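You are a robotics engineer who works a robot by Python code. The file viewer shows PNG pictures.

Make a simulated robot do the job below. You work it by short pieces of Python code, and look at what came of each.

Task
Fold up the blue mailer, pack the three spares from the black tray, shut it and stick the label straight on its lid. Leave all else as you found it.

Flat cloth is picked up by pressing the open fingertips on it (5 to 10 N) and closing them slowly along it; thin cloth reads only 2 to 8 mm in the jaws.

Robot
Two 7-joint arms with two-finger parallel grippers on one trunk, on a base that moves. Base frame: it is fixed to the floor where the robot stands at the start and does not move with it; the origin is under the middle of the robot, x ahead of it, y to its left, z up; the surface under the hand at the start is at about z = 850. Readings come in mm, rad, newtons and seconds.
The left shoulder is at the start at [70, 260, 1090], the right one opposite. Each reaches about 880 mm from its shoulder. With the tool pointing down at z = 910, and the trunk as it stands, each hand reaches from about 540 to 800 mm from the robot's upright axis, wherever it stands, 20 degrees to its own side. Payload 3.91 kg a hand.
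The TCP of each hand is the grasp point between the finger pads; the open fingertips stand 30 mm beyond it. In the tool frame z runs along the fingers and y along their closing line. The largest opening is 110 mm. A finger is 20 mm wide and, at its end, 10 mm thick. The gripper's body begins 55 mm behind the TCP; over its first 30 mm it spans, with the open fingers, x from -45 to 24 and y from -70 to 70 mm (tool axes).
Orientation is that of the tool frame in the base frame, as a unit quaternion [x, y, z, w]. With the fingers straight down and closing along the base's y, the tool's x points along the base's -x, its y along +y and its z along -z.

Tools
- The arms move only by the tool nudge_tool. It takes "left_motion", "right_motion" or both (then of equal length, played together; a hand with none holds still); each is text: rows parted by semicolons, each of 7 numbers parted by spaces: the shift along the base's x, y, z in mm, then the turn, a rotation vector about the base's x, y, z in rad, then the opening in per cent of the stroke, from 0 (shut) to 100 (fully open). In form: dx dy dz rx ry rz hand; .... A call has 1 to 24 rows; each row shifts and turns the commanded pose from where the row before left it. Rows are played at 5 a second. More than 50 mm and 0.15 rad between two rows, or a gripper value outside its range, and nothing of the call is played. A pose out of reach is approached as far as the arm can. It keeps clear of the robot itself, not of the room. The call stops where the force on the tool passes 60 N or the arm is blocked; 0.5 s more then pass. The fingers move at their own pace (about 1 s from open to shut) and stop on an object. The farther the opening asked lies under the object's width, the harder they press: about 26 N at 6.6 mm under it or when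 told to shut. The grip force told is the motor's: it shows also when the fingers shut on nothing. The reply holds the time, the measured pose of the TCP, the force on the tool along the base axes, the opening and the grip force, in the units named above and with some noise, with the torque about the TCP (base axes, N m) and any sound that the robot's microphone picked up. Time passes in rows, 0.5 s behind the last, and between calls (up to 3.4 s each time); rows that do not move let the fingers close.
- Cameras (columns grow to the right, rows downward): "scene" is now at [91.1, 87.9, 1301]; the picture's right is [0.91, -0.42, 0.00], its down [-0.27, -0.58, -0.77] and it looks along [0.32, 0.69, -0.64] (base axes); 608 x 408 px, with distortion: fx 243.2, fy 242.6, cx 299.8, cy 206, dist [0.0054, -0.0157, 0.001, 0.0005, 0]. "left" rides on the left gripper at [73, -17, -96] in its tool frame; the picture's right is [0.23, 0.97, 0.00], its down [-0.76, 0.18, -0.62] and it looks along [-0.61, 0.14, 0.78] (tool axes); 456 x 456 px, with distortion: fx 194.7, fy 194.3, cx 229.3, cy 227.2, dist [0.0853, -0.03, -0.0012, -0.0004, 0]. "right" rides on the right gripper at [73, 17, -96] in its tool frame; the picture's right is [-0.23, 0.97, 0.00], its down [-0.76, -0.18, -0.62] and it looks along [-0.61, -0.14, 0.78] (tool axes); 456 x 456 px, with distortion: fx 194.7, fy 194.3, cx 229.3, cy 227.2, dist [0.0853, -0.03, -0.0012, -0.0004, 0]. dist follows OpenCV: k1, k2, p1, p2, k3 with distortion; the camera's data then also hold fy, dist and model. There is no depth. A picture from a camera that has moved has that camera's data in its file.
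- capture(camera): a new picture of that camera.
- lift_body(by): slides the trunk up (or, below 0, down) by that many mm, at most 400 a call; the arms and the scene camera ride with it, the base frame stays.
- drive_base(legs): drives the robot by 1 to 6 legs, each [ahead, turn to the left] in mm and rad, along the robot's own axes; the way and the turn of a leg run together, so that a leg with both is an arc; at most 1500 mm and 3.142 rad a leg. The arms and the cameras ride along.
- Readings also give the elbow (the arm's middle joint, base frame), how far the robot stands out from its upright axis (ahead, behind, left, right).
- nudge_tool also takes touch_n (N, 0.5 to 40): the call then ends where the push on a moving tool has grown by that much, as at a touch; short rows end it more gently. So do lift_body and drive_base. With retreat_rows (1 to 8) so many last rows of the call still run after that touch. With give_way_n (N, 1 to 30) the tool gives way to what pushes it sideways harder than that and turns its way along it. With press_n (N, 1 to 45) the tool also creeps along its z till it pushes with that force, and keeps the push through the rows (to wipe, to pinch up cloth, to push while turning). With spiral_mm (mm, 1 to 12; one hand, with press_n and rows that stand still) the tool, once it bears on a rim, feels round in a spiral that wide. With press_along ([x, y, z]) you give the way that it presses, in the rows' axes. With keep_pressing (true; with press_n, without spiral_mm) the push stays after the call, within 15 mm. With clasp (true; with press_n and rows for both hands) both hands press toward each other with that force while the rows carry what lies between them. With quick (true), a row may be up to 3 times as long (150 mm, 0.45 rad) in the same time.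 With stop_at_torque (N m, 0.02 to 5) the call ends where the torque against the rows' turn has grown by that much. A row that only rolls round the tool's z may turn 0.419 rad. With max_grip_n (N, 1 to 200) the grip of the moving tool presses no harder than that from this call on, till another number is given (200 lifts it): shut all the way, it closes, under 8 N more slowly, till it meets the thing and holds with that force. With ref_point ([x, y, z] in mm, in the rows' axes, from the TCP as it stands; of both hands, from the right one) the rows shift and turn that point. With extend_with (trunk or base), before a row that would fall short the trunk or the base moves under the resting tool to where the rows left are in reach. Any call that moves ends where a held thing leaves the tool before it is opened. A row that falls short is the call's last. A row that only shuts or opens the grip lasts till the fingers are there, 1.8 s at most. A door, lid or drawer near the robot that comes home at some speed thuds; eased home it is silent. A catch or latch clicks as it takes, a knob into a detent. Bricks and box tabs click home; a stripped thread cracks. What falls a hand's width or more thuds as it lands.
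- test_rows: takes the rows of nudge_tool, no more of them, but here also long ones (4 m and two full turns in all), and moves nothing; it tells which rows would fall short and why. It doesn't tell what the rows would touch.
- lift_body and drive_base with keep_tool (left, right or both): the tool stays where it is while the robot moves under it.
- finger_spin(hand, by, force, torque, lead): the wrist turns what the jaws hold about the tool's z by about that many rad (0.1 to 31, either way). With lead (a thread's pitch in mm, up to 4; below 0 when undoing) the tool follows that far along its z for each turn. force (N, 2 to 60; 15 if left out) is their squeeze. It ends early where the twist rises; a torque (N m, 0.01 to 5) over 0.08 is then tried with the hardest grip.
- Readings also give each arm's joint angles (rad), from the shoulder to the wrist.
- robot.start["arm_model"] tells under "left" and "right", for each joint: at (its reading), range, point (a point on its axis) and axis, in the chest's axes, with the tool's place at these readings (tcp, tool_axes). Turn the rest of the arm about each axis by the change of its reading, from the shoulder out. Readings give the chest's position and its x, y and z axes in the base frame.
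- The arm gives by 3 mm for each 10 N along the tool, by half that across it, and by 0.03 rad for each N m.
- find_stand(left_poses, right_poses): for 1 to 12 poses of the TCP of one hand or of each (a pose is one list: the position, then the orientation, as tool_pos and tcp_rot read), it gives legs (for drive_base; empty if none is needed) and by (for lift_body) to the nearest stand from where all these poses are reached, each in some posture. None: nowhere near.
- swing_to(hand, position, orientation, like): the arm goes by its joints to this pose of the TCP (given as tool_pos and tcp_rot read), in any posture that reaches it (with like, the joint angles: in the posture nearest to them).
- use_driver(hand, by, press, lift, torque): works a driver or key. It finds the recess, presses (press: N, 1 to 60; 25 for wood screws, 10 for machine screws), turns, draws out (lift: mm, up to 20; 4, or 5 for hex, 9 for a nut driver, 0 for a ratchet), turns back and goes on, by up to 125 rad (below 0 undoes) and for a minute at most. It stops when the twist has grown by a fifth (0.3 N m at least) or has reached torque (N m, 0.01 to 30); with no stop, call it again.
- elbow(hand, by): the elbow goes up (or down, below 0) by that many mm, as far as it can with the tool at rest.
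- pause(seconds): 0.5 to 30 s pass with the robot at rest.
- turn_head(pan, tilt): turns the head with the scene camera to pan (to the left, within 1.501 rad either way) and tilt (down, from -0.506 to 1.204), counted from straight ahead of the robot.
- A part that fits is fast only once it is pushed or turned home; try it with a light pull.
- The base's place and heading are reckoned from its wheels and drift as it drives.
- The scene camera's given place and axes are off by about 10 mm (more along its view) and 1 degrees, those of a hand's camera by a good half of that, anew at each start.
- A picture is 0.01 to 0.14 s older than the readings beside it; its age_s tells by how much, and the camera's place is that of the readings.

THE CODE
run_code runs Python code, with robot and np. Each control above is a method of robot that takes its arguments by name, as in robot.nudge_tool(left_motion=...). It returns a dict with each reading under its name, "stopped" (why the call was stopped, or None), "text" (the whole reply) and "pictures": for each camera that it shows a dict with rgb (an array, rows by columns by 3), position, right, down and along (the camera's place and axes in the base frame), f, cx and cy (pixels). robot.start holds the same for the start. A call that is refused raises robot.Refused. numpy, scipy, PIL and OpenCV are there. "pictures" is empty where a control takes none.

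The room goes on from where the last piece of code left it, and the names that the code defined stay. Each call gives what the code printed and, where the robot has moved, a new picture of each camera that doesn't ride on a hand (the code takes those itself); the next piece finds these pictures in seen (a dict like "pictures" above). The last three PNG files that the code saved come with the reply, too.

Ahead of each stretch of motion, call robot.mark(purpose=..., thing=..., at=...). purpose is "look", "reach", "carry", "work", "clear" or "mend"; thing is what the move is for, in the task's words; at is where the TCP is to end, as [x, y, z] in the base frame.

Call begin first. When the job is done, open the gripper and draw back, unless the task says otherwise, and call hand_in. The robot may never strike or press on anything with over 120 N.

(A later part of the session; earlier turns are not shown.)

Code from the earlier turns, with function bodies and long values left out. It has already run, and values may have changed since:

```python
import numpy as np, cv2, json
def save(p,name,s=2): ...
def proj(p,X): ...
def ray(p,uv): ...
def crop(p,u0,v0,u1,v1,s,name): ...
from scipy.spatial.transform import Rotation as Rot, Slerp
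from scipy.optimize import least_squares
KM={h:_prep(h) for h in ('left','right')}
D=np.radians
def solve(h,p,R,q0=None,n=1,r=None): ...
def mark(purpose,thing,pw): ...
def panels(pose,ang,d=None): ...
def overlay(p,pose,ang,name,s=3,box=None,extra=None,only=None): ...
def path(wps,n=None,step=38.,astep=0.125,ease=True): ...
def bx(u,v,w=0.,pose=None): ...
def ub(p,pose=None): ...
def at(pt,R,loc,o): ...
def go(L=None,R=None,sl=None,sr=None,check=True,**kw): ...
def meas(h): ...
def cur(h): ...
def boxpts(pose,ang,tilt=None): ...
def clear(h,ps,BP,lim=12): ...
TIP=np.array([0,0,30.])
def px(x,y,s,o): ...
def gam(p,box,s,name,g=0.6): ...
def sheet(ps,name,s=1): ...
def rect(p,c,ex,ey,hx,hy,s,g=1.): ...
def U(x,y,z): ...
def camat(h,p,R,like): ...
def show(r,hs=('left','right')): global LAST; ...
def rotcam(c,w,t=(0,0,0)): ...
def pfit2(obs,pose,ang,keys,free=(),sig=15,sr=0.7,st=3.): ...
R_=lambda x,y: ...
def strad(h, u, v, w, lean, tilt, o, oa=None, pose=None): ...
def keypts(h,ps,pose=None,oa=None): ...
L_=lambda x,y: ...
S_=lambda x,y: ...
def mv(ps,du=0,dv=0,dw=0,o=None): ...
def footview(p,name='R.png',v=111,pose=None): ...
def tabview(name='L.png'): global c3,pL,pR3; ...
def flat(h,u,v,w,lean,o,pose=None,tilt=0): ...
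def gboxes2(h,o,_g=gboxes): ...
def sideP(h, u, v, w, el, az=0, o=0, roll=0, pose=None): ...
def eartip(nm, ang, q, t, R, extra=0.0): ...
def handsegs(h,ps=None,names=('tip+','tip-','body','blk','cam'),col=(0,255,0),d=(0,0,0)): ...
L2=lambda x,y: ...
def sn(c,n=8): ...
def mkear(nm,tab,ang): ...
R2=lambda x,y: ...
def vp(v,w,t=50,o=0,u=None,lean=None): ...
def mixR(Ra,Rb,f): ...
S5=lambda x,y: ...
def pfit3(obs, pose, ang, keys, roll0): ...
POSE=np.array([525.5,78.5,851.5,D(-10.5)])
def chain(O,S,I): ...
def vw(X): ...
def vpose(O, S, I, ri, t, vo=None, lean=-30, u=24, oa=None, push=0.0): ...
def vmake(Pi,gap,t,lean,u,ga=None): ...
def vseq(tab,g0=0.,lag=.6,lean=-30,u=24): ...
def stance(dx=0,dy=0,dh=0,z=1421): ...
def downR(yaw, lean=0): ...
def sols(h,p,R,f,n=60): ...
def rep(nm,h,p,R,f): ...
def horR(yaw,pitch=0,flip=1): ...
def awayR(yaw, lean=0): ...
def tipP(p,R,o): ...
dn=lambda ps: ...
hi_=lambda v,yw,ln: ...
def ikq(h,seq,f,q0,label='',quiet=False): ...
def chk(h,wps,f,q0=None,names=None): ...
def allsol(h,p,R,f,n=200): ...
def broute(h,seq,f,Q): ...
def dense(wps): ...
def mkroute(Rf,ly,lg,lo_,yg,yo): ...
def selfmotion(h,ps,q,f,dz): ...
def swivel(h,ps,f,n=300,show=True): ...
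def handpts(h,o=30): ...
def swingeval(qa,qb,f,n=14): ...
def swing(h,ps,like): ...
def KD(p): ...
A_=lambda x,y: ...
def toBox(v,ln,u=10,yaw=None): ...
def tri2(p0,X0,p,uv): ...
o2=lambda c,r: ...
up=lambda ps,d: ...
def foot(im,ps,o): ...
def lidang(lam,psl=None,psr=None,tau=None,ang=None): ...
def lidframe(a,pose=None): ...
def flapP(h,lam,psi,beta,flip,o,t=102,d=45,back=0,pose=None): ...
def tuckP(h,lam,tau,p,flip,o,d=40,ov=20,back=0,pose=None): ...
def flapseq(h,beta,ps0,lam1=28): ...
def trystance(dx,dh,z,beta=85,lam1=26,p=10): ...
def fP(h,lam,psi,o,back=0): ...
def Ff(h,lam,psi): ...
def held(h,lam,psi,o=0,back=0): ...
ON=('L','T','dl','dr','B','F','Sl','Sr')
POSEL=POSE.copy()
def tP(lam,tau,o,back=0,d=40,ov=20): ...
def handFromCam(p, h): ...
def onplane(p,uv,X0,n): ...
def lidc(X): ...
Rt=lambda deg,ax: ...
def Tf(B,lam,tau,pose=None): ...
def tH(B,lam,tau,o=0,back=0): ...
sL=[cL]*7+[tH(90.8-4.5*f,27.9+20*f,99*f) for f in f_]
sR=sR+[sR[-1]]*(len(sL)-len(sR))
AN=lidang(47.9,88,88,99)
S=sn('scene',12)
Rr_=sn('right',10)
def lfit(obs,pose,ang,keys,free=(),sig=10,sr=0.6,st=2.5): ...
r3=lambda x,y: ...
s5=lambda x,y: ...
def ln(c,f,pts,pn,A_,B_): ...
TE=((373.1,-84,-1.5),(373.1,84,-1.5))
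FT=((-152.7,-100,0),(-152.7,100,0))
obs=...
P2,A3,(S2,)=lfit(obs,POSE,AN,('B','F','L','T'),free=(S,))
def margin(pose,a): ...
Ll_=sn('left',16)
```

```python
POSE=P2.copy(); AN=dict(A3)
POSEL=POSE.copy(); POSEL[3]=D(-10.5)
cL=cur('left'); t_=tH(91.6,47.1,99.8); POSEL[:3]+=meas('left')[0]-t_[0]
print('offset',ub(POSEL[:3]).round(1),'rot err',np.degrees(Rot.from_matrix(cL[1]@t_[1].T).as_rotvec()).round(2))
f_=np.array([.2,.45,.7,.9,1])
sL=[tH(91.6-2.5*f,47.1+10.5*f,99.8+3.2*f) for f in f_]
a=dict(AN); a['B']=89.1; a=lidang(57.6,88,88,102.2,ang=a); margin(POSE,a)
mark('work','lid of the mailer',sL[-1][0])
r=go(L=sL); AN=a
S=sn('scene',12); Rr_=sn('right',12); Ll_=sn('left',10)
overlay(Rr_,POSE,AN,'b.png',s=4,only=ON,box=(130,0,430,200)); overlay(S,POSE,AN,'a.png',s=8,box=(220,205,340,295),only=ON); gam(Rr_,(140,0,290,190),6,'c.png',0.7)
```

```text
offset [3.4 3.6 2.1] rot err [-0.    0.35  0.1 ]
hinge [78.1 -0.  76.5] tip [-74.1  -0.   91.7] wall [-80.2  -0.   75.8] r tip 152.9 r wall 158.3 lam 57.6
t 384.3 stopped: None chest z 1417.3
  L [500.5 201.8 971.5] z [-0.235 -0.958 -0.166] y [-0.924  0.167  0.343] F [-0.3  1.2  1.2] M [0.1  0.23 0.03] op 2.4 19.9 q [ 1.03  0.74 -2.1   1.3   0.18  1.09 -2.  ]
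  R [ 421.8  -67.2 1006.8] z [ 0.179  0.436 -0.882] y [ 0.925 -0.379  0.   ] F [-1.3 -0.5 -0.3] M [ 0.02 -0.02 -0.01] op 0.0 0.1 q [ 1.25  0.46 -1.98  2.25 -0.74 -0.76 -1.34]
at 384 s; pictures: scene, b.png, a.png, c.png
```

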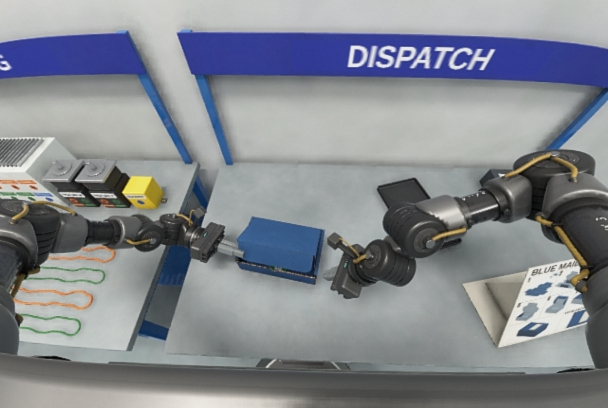

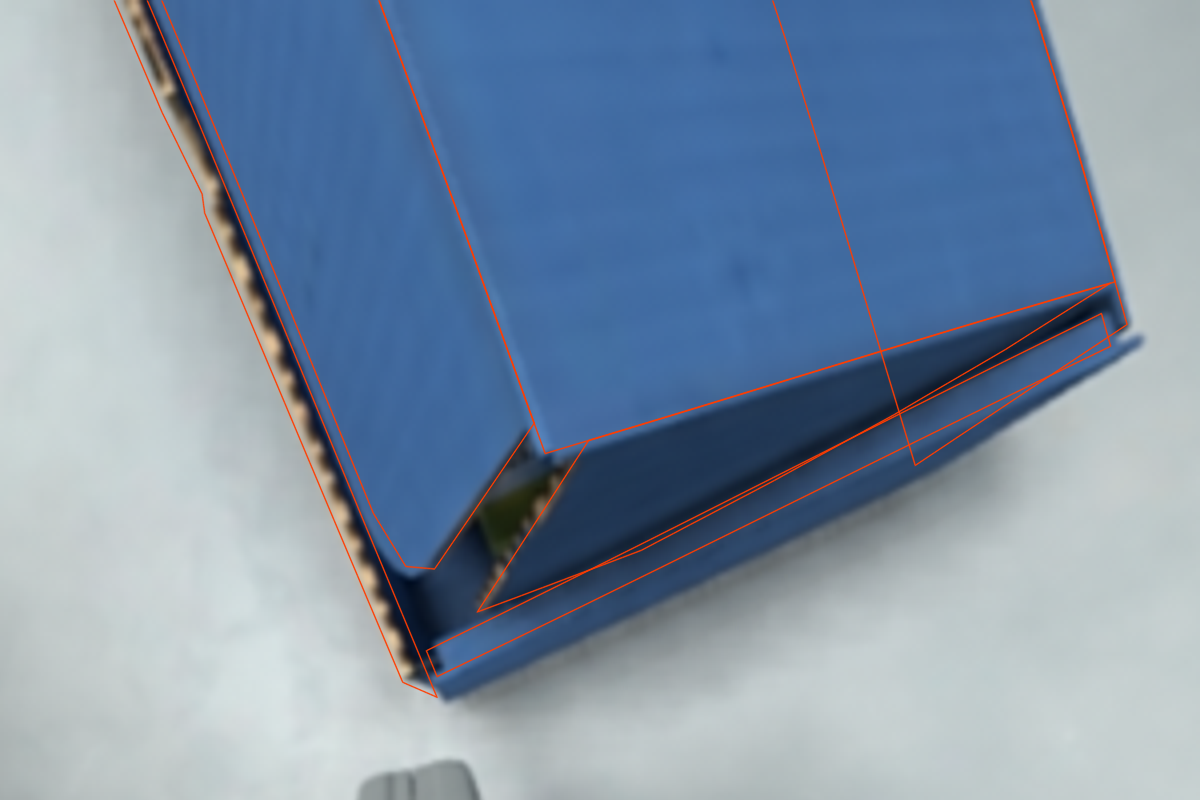

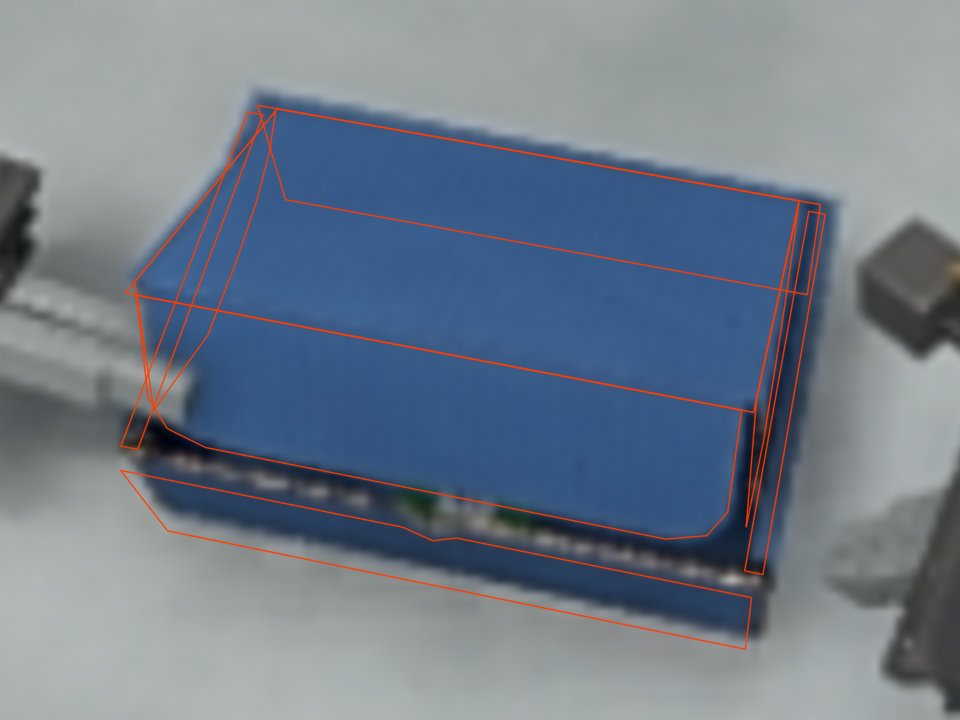

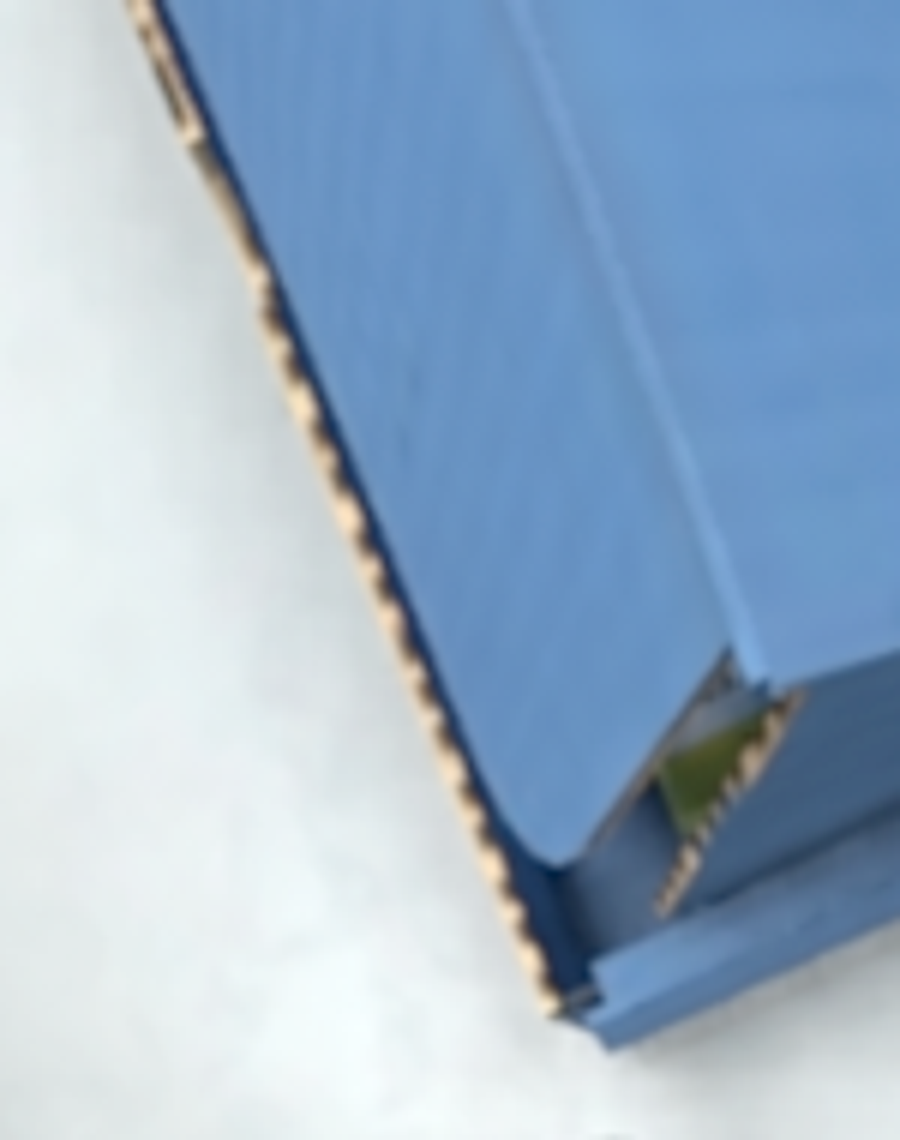

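```python
sL=[tH(88.8,60,103.2),tH(88.6,62.5,103.2),tH(88.6,65,103),tH(88.8,66.8,101.5),tH(89.1,67.8,99.8)]
mark('work','tuck of the lid',sL[-1][0])
r=go(L=sL,touch_n=4)
print((meas('left')[0]-sL[-1][0]).round(1))
S=sn('scene',12); Rr_=sn('right',12); Ll_=sn('left',10)
gam(Rr_,(140,0,290,190),6,'c.png',0.7); gam(S,(220,205,340,295),8,'a.png',0.7); gam(Ll_,(120,120,320,300),5,'b.png',0.6)
```

```text
t 386.2 stopped: stopped in row 5 (left hand): the force on the tool changed by as much as was asked; the commanded pose now lies on the row's line, as far along as the tool got chest z 1417.3
  L [493.  204.6 950.1] z [-0.218 -0.961 -0.171] y [-0.959  0.178  0.222] F [-0.4 -0.3 -0.4] M [-0.01  0.14  0.05] op 2.4 20.1 q [ 0.98  0.72 -2.11  1.25  0.25  1.09 -2.11]
  R [ 421.9  -67.2 1006.6] z [ 0.179  0.436 -0.882] y [ 0.925 -0.379  0.   ] F [-0.1 -0.7 -0.1] M [-0.01  0.01  0.04] op 0.0 0.0 q [ 1.25  0.46 -1.98  2.25 -0.74 -0.76 -1.34]
  >> stopped in row 5 (left hand): the force on the tool changed by as much as was asked; the commanded pose now lies on the row's line, as far along as the tool got
[0.7 0.6 1.7]
at 386 s; pictures: scene, c.png, a.png, b.png
```

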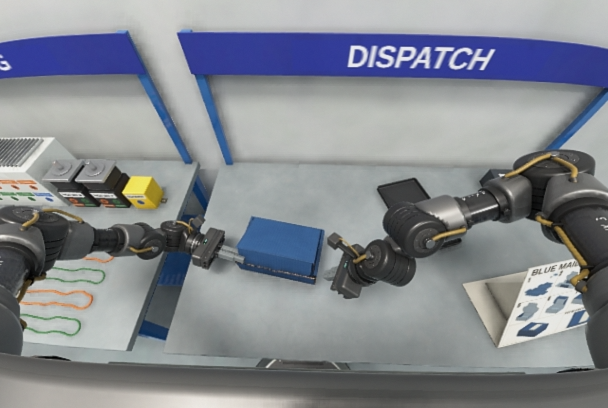

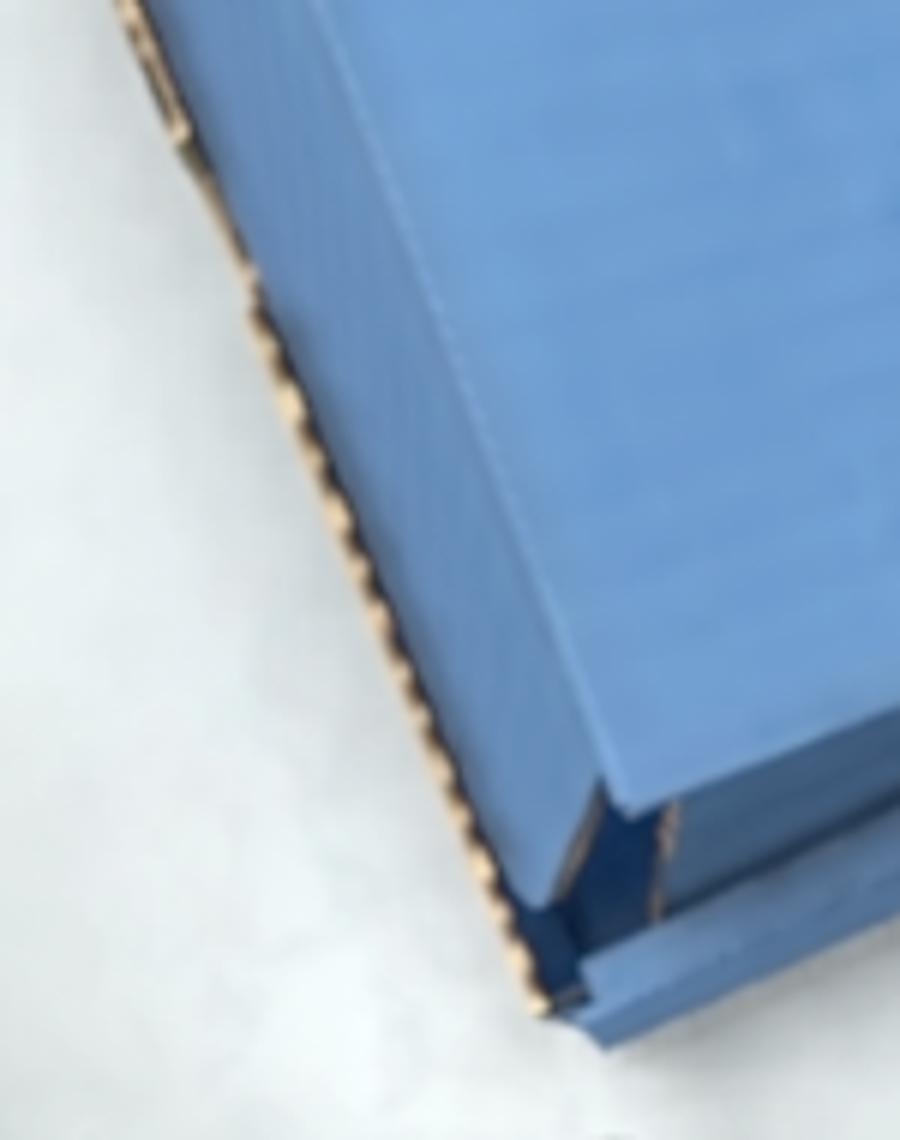

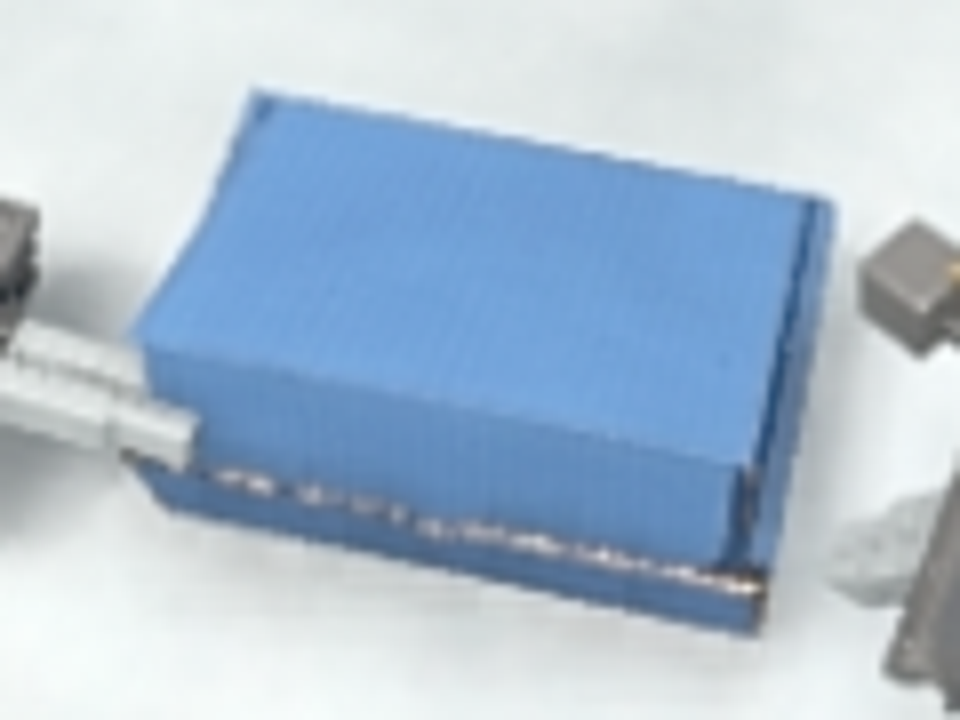

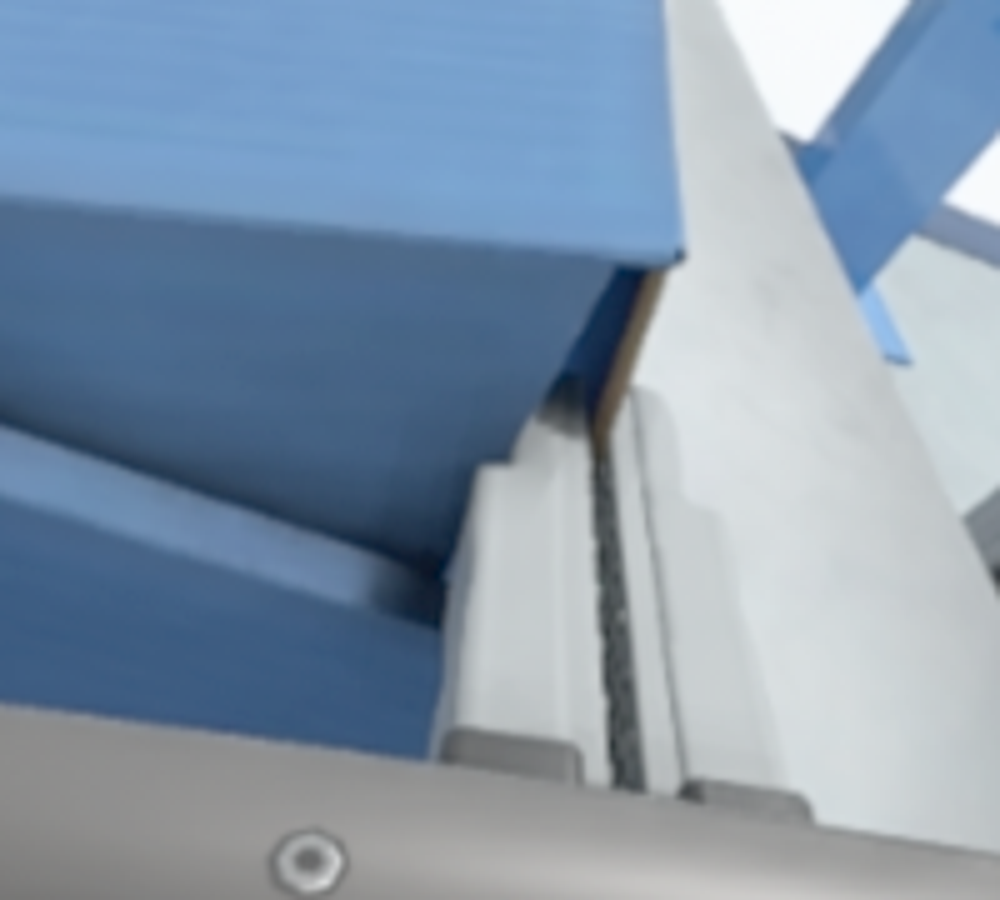

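```python
POSE[:3]=bx(1.5,0,0); AN['B']=91.5; AN['F']=86; AN=lidang(67,88,88,98.5)
BP=boxpts(POSE,AN); cR=cur('right'); Rr=awayR(68,26)
def lidpt(lam,t,v,up=0):
    H,er_,ev_,en_=lidframe(lidang(lam)); return H+t*er_+v*ev_-(1.5+up)*en_,-en_
def onlid(R,lam,t,v,up=0,o=0):
    X,n=lidpt(lam,t,v,up); cs=[np.array([x,y,30.]) for x in(-10,10) for y in(-10,10)]
    c=min(cs,key=lambda c:(R@c)@n); return at(X,R,c,o)
p1=onlid(Rr,67,118,-35,up=8)
wp=[cR,tipP(bx(-66,-118,152),mixR(cR[1],Rr,.5),0),mv(p1,dv=-25,dw=10),p1]
sR=path(wp,n=7)
for b in sR: print(ub(b[0]+b[1]@TIP).round(0),clear('right',b,BP,lim=14))
chk('right',wp+[onlid(Rr,92,118,-35)],LAST)
mark('reach','lid of the mailer',onlid(Rr,67,118,-35)[0])
r=go(R=sR)
r=go(R=[onlid(Rr,67,118,-35,up=u) for u in (4,1.5,-0.5,-2.5)],touch_n=1.5)
overlay(sn('scene',8),POSE,AN,'a.png',s=6,box=(190,170,380,300),only=ON)
```

```text
[ -79. -138.  140.] table 136(tip-) 
[ -67. -120.  152.] table 149(tip-) 
[ -51. -100.  151.] table 148(tip-) tip-/L:10 tip-/T:11 tip-/dr:13 tip+/L:14 tip+/dr:14
[-31. -79. 149.] table 146(tip-) 
[-19. -57. 146.] table 143(tip-) 
[-18. -38. 140.] table 138(tip+) tip-/L:13
[-18. -28. 136.] table 133(tip+) tip-/L:8 tip+/L:12
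  0        q [ 1.36  0.36 -1.95  2.2  -0.83 -0.66 -1.19] err 0.0 margin 0.29(j4) dq 0.09 stand 260 elbow [ 502. -366. 1329.]
  1        q [ 1.37  0.22 -1.9   1.92 -0.83 -0.49 -1.25] err 0.0 margin 0.40(j4) dq 0.10 stand 295 elbow [ 515. -315. 1334.]
  2        q [ 1.35  0.16 -1.9   1.84 -0.82 -0.48 -1.26] err 0.0 margin 0.56(j2) dq 0.08 stand 327 elbow [ 516. -290. 1326.]
  3        q [ 1.22  0.12 -1.97  1.78 -0.72 -0.58 -1.35] err 0.0 margin 0.52(j2) dq 0.06 stand 299 elbow [ 501. -277. 1277.]
t 388.3 stopped: None chest z 1416.3
  L [493.1 204.6 950.3] z [-0.218 -0.961 -0.171] y [-0.959  0.178  0.222] F [0.1 0.4 0.6] M [-0.16  0.16  0.1 ] op 2.4 20.3 q [ 0.98  0.72 -2.11  1.25  0.25  1.09 -2.11]
  R [ 509.7   40.5 1014.3] z [ 0.166  0.406 -0.899] y [ 0.927 -0.376  0.001] F [-0.5  0.2 -0.2] M [-0.02  0.02  0.03] op 0.0 0.0 q [ 1.35  0.16 -1.9   1.84 -0.82 -0.49 -1.26]
t 389.4 stopped: stopped in row 3 (right hand): the force on the tool changed by as much as was asked; the commanded pose now lies on the row's line, as far along as the tool got chest z 1416.3
  L [493.4 204.6 950.1] z [-0.218 -0.961 -0.169] y [-0.958  0.178  0.225] F [ 0.9 -0.6  0.4] M [ 0.37  0.07 -0.09] op 2.4 19.8 q [ 0.98  0.72 -2.11  1.25  0.25  1.09 -2.11]
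  R [ 507.3   41.3 1010.1] z [ 0.166  0.406 -0.899] y [ 0.927 -0.376  0.001] F [1.2 1.2 0.8] M [ 0.03 -0.02 -0.04] op 0.0 0.1 q [ 1.34  0.16 -1.91  1.84 -0.82 -0.5  -1.26]
  >> stopped in row 3 (right hand): the force on the tool changed by as much as was asked; the commanded pose now lies on the row's line, as far along as the tool got
at 389 s; pictures: scene, a.png
```

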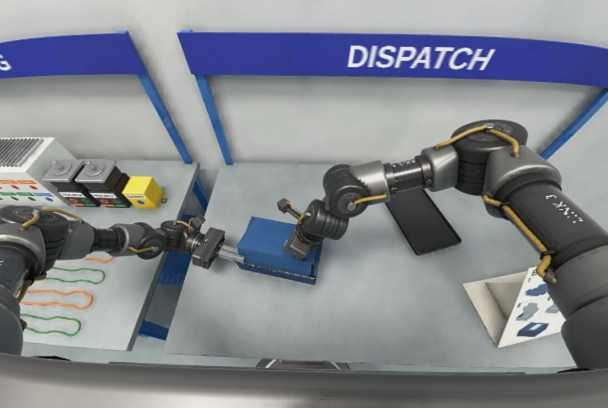

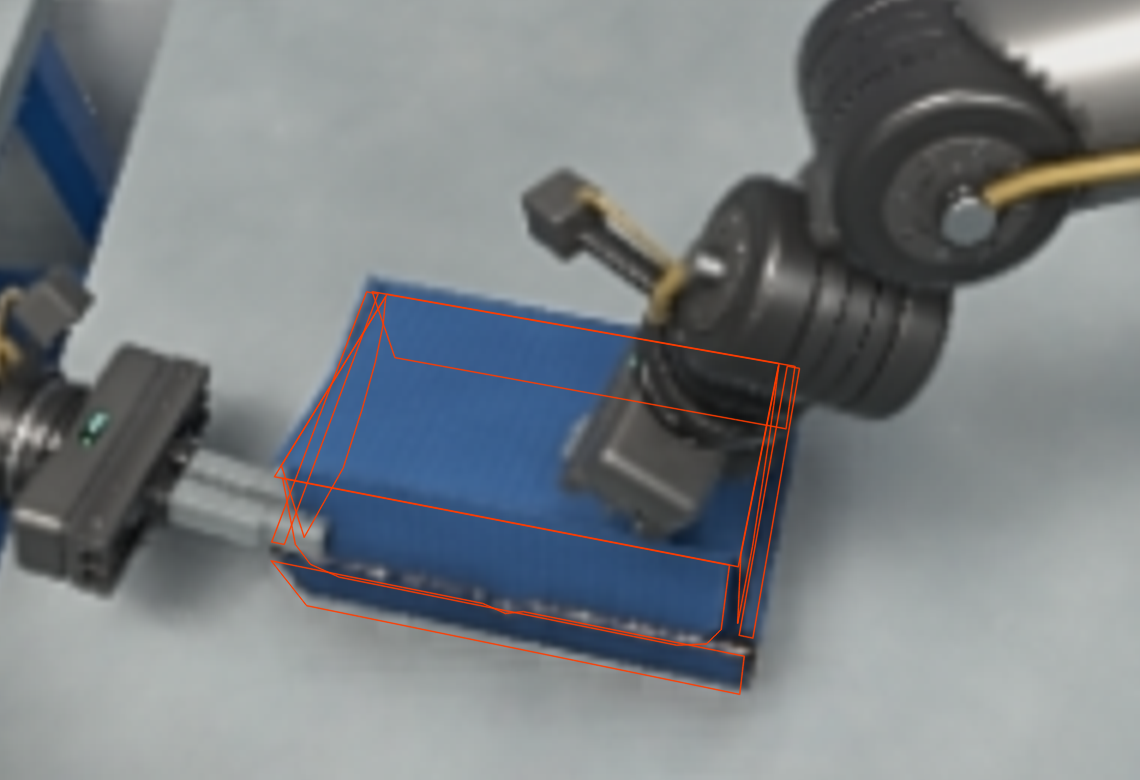

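```python
cL=cur('left'); z_=cL[1][:,2]; y_=cL[1][:,1]
b0=(cL[0]+1.2*y_+[0,0,0.8],cL[1],6.5)
sL=[b0,b0]+[(b0[0]-d*z_,b0[1],6.5) for d in (7,18,32,44,50)]
mark('clear','tuck of the lid',sL[-1][0])
r=go(L=sL)
S=sn('scene',12); Ll_=sn('left',10)
gam(S,(190,190,350,300),6,'a.png',0.7); gam(Ll_,(60,60,360,300),4,'b.png',0.6)
```

```text
t 391.1 stopped: None chest z 1416.3
  L [501.5 253.5 960.1] z [-0.216 -0.961 -0.17 ] y [-0.958  0.176  0.225] F [-0.8  0.9  0.3] M [-0.01 -0.02  0.  ] op 8.0 0.1 q [ 0.99  0.78 -2.1   1.18  0.25  1.21 -2.1 ]
  R [ 507.1   41.6 1010. ] z [ 0.166  0.406 -0.899] y [ 0.927 -0.376  0.001] F [-0.1  0.6 -0.6] M [ 0.01  0.02 -0.02] op 0.0 0.0 q [ 1.34  0.16 -1.91  1.84 -0.82 -0.5  -1.27]
at 391 s; pictures: scene, a.png, b.png
```

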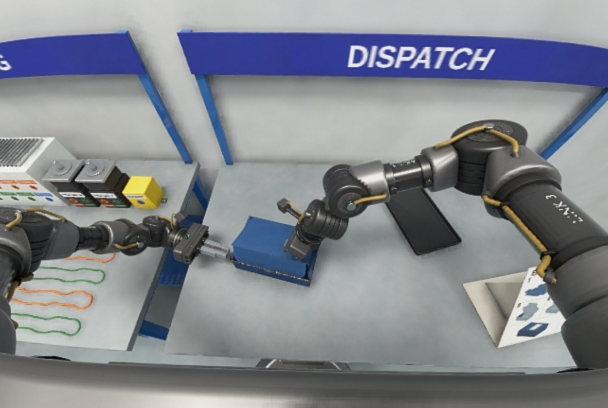

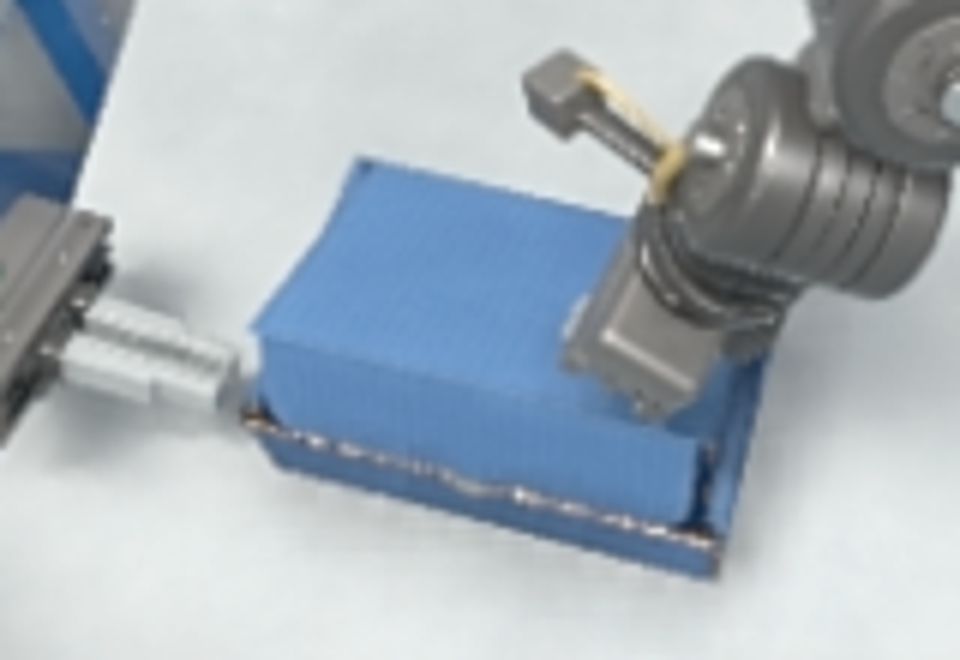

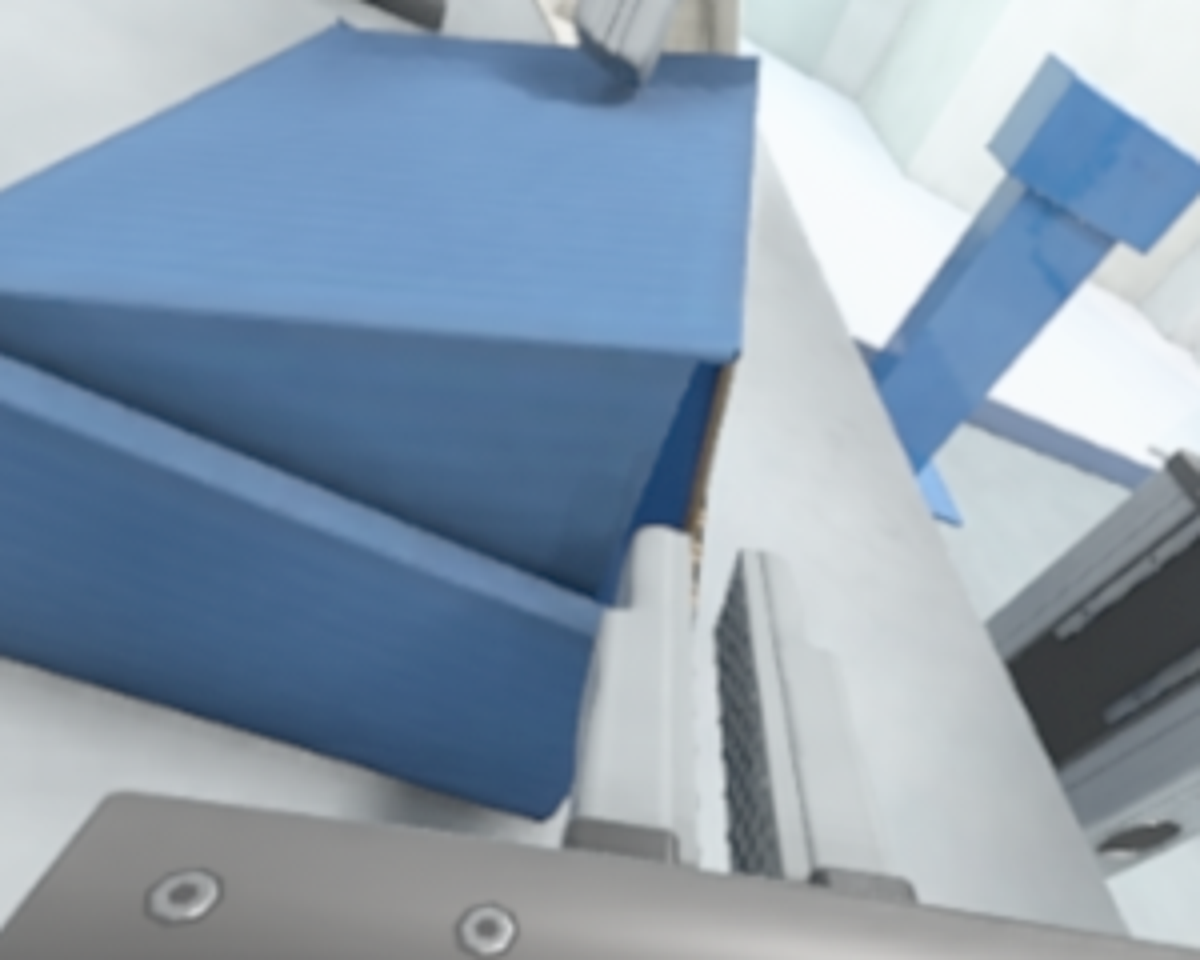

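```python
s6=lambda x,y:px(x,y,6,(190,190))
obs=ln(S,s6,[(265,428),(700,540)],'F',*FT)+ln(S,s6,[(290,469),(710,576)],'base',(-78,-100,-1),(-78,100,-1))+ln(S,s6,[(270,337),(690,435)],'L',(304,-100,-1),(304,100,-1))+ln(S,s6,[(375,161),(625,212)],'L',(152.3,-100,-1),(152.3,100,-1))
obs+=ln(S,s6,[(768,362),(724,530)],'base',(-70,-120.5,79),(70,-120.5,79))+ln(S,s6,[(355,163),(327,228)],'base',(-70,120.5,79),(70,120.5,79))+[(S,s6(252,330),'L',(304,109,-1),None)]
P2,A3,_=lfit(obs,POSE,AN,('L','F'),sig=3)
margin(P2,A3)
POSE=P2.copy(); AN=dict(A3)
T,R,o=meas('right'); X,n_=lidpt(A3['L']-90+A3['B'],118,0)
c=min([np.array([x,y,30.]) for x in(-10,10) for y in(-10,10)],key=lambda c:(R@c)@n_); C=T+R@c
H,er_,ev_,en_=lidframe(AN); print('contact',lidc(C).round(1),ub(C).round(1),'L tip',ub(meas('left')[0]+meas('left')[1]@TIP).round(1))
```

```text
lfit [540.4  85.4 851.5] shift [1.9 8.9 0. ] yaw -12.71 {'L': 64.1, 'F': 84.3} cam [] 
res [ 0.2 -0.3  0.2  0.2 -0.3  0.2 -0.5  0.1  0.5 -0.3 -0.1  0.1  0.1  0.1]
hinge [74.9 -0.  76.5] tip [-82.2   0.   71.5] wall [-82.8   0.   75.6] r tip 157.2 r wall 157.7 lam 65.6
contact [118.2 -44.3  -2.1] [-32.  -44.3 127.1] L tip [-74.9 125.9 103.5]
at 391 s; pictures: none, as the robot has not moved
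```

```python
cR=cur('right'); cL=cur('left'); lamc=65.6
def pr(l):
    Q=Rot.from_rotvec(-ev_*D(l-lamc)).as_matrix(); C2=H+Q@(C-H); return (cR[0]+C2-C,cR[1],0)
print(ub(pr(90)[0]+R@c))
sR=[pr(l) for l in (68,72,77,82,86,88.5)]
sL=path([cL,(cL[0]-35*cL[1][:,2]+[0,0,6],cL[1],6.5)],n=6)
mark('work','lid of the mailer',pr(92)[0])
r=go(L=sL,R=sR)
if r['stopped'] is None:
    r=go(R=[pr(l) for l in (90,91.5,93,94.5,96)],touch_n=8)
T,R,o=meas('right'); print(ub(T+R@c).round(1))
S=sn('scene',12); Ll_=sn('left',10); Rr_=sn('right',10)
gam(S,(190,190,350,300),6,'a.png',0.7); gam(Ll_,(20,60,360,300),3,'b.png',0.6); save(Rr_,'c.png',2)
```

```text
[-43.388 -44.338  78.492]
t 392.7 stopped: None chest z 1416.3
  L [508.7 286.7 972.6] z [-0.217 -0.961 -0.17 ] y [-0.958  0.177  0.224] F [-0.4  0.3  0.4] M [ 0.03 -0.    0.  ] op 8.0 0.1 q [ 1.    0.82 -2.09  1.14  0.25  1.3  -2.08]
  R [496.3  43.3 965.3] z [ 0.167  0.407 -0.898] y [ 0.927 -0.374  0.003] F [0.1 2.  3.2] M [ 0.07 -0.    0.01] op 0.0 0.0 q [ 1.25  0.15 -1.95  1.77 -0.73 -0.55 -1.37]
t 394.2 stopped: stopped in row 5 (right hand): the force on the tool changed by as much as was asked; the commanded pose now lies on the row's line, as far along as the tool got chest z 1416.2
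  L [508.4 286.5 972.6] z [-0.217 -0.961 -0.17 ] y [-0.958  0.177  0.224] F [ 0.3 -0.2 -0.3] M [-0.01  0.01  0.02] op 8.0 0.0 q [ 1.    0.82 -2.09  1.14  0.25  1.3  -2.08]
  R [495.5  43.6 958.5] z [ 0.166  0.41  -0.897] y [ 0.927 -0.376 -0.001] F [-0.1  0.6  1.1] M [ 0.01 -0.    0.01] op 0.0 0.1 q [ 1.23  0.15 -1.95  1.76 -0.71 -0.54 -1.39]
  >> stopped in row 5 (right hand): the force on the tool changed by as much as was asked; the commanded pose now lies on the row's line, as far along as the tool got
[-43.8 -44.8  75.7]
at 394 s; pictures: scene, a.png, b.png, c.png
```

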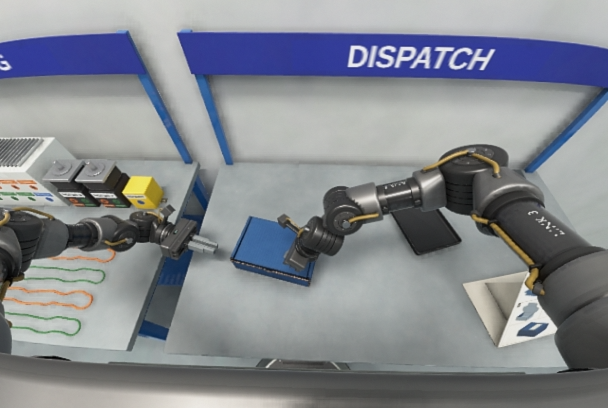

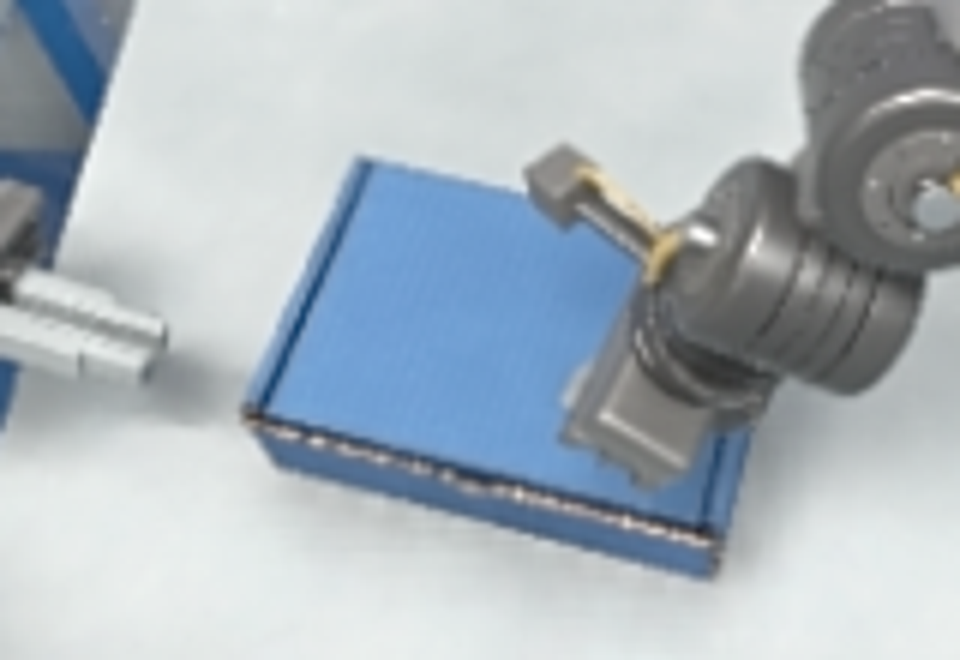

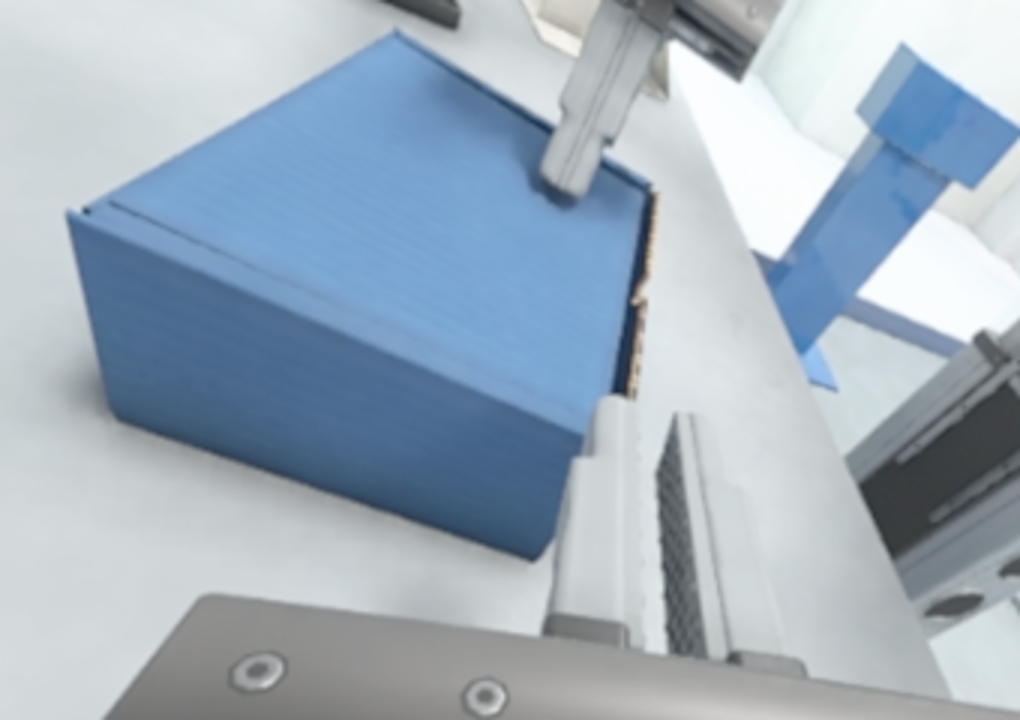

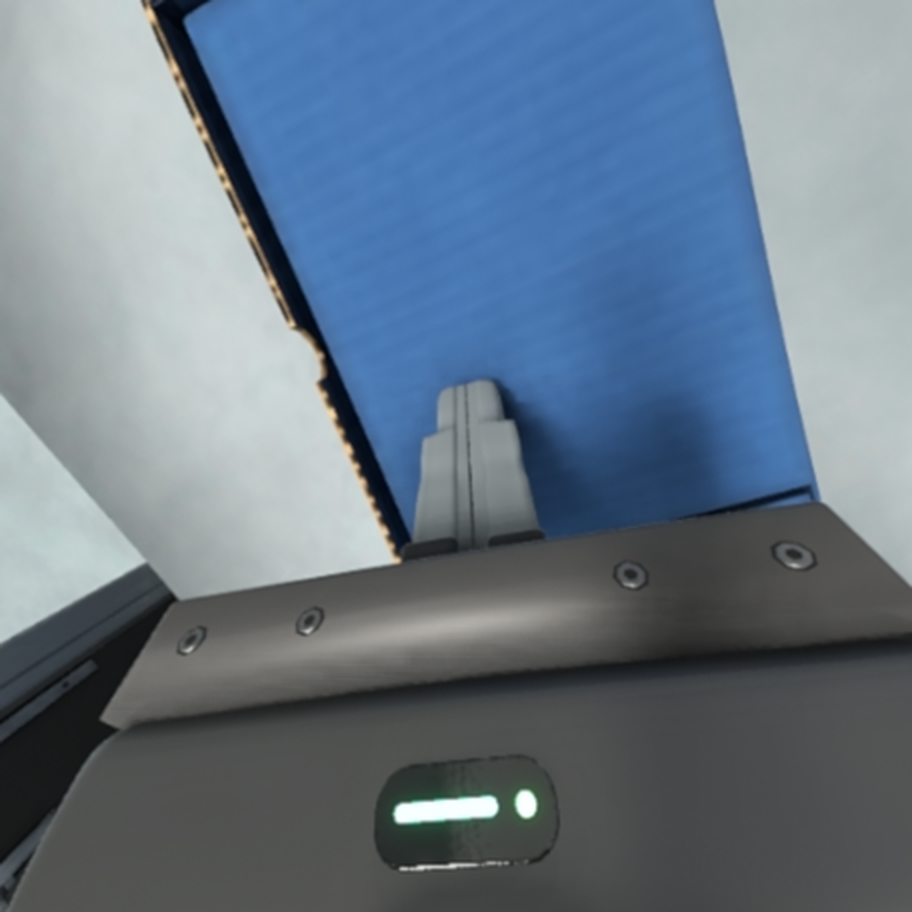

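```python
S=sn('scene',24)
crop(S,465,155,550,215,12,'a.png'); gam(S,(455,250,608,355),7,'b.png',1.0)
qL=np.array(LAST['left_joint angles'])
print('shoulder L',solve('left',*meas('left')[:2],qL)[3][0].round(0).tolist())
for dh in (-50,-60,-70,-80):
  for z in (1416,1300,1200):
    f=stance(dh=dh,z=z); out=[]
    for yaw in (-60,-75,-90):
      for flip in (1,-1):
        ps=tipP([760,-744,930],horR(yaw,0,flip),0)
        Q=allsol('left',ps[0],ps[1],f,n=40)
        if len(Q):
            lo,hi=KM['left']['rg'].T; mg=np.minimum(Q-lo,hi-Q).min(1); out.append('y%d f%d: %.2f'%(yaw,flip,mg.max()))
    print(dh,z,out)
```

```text
shoulder L [[148.0, 189.0, 1416.0], [148.0, 261.0, 1416.0], [213.0, 344.0, 1375.0], [374.0, 519.0, 1254.0], [499.0, 493.0, 1058.0], [550.0, 469.0, 1005.0], [538.0, 416.0, 996.0]]
-50 1416 []
-50 1300 []
-50 1200 []
-60 1416 []
-60 1300 []
-60 1200 []
-70 1416 []
-70 1300 []
-70 1200 []
-80 1416 []
-80 1300 []
-80 1200 ['y-60 f1: 0.63', 'y-60 f-1: 0.63', 'y-75 f1: 0.51', 'y-75 f-1: 0.50']
at 394 s; pictures: a.png, b.png
```

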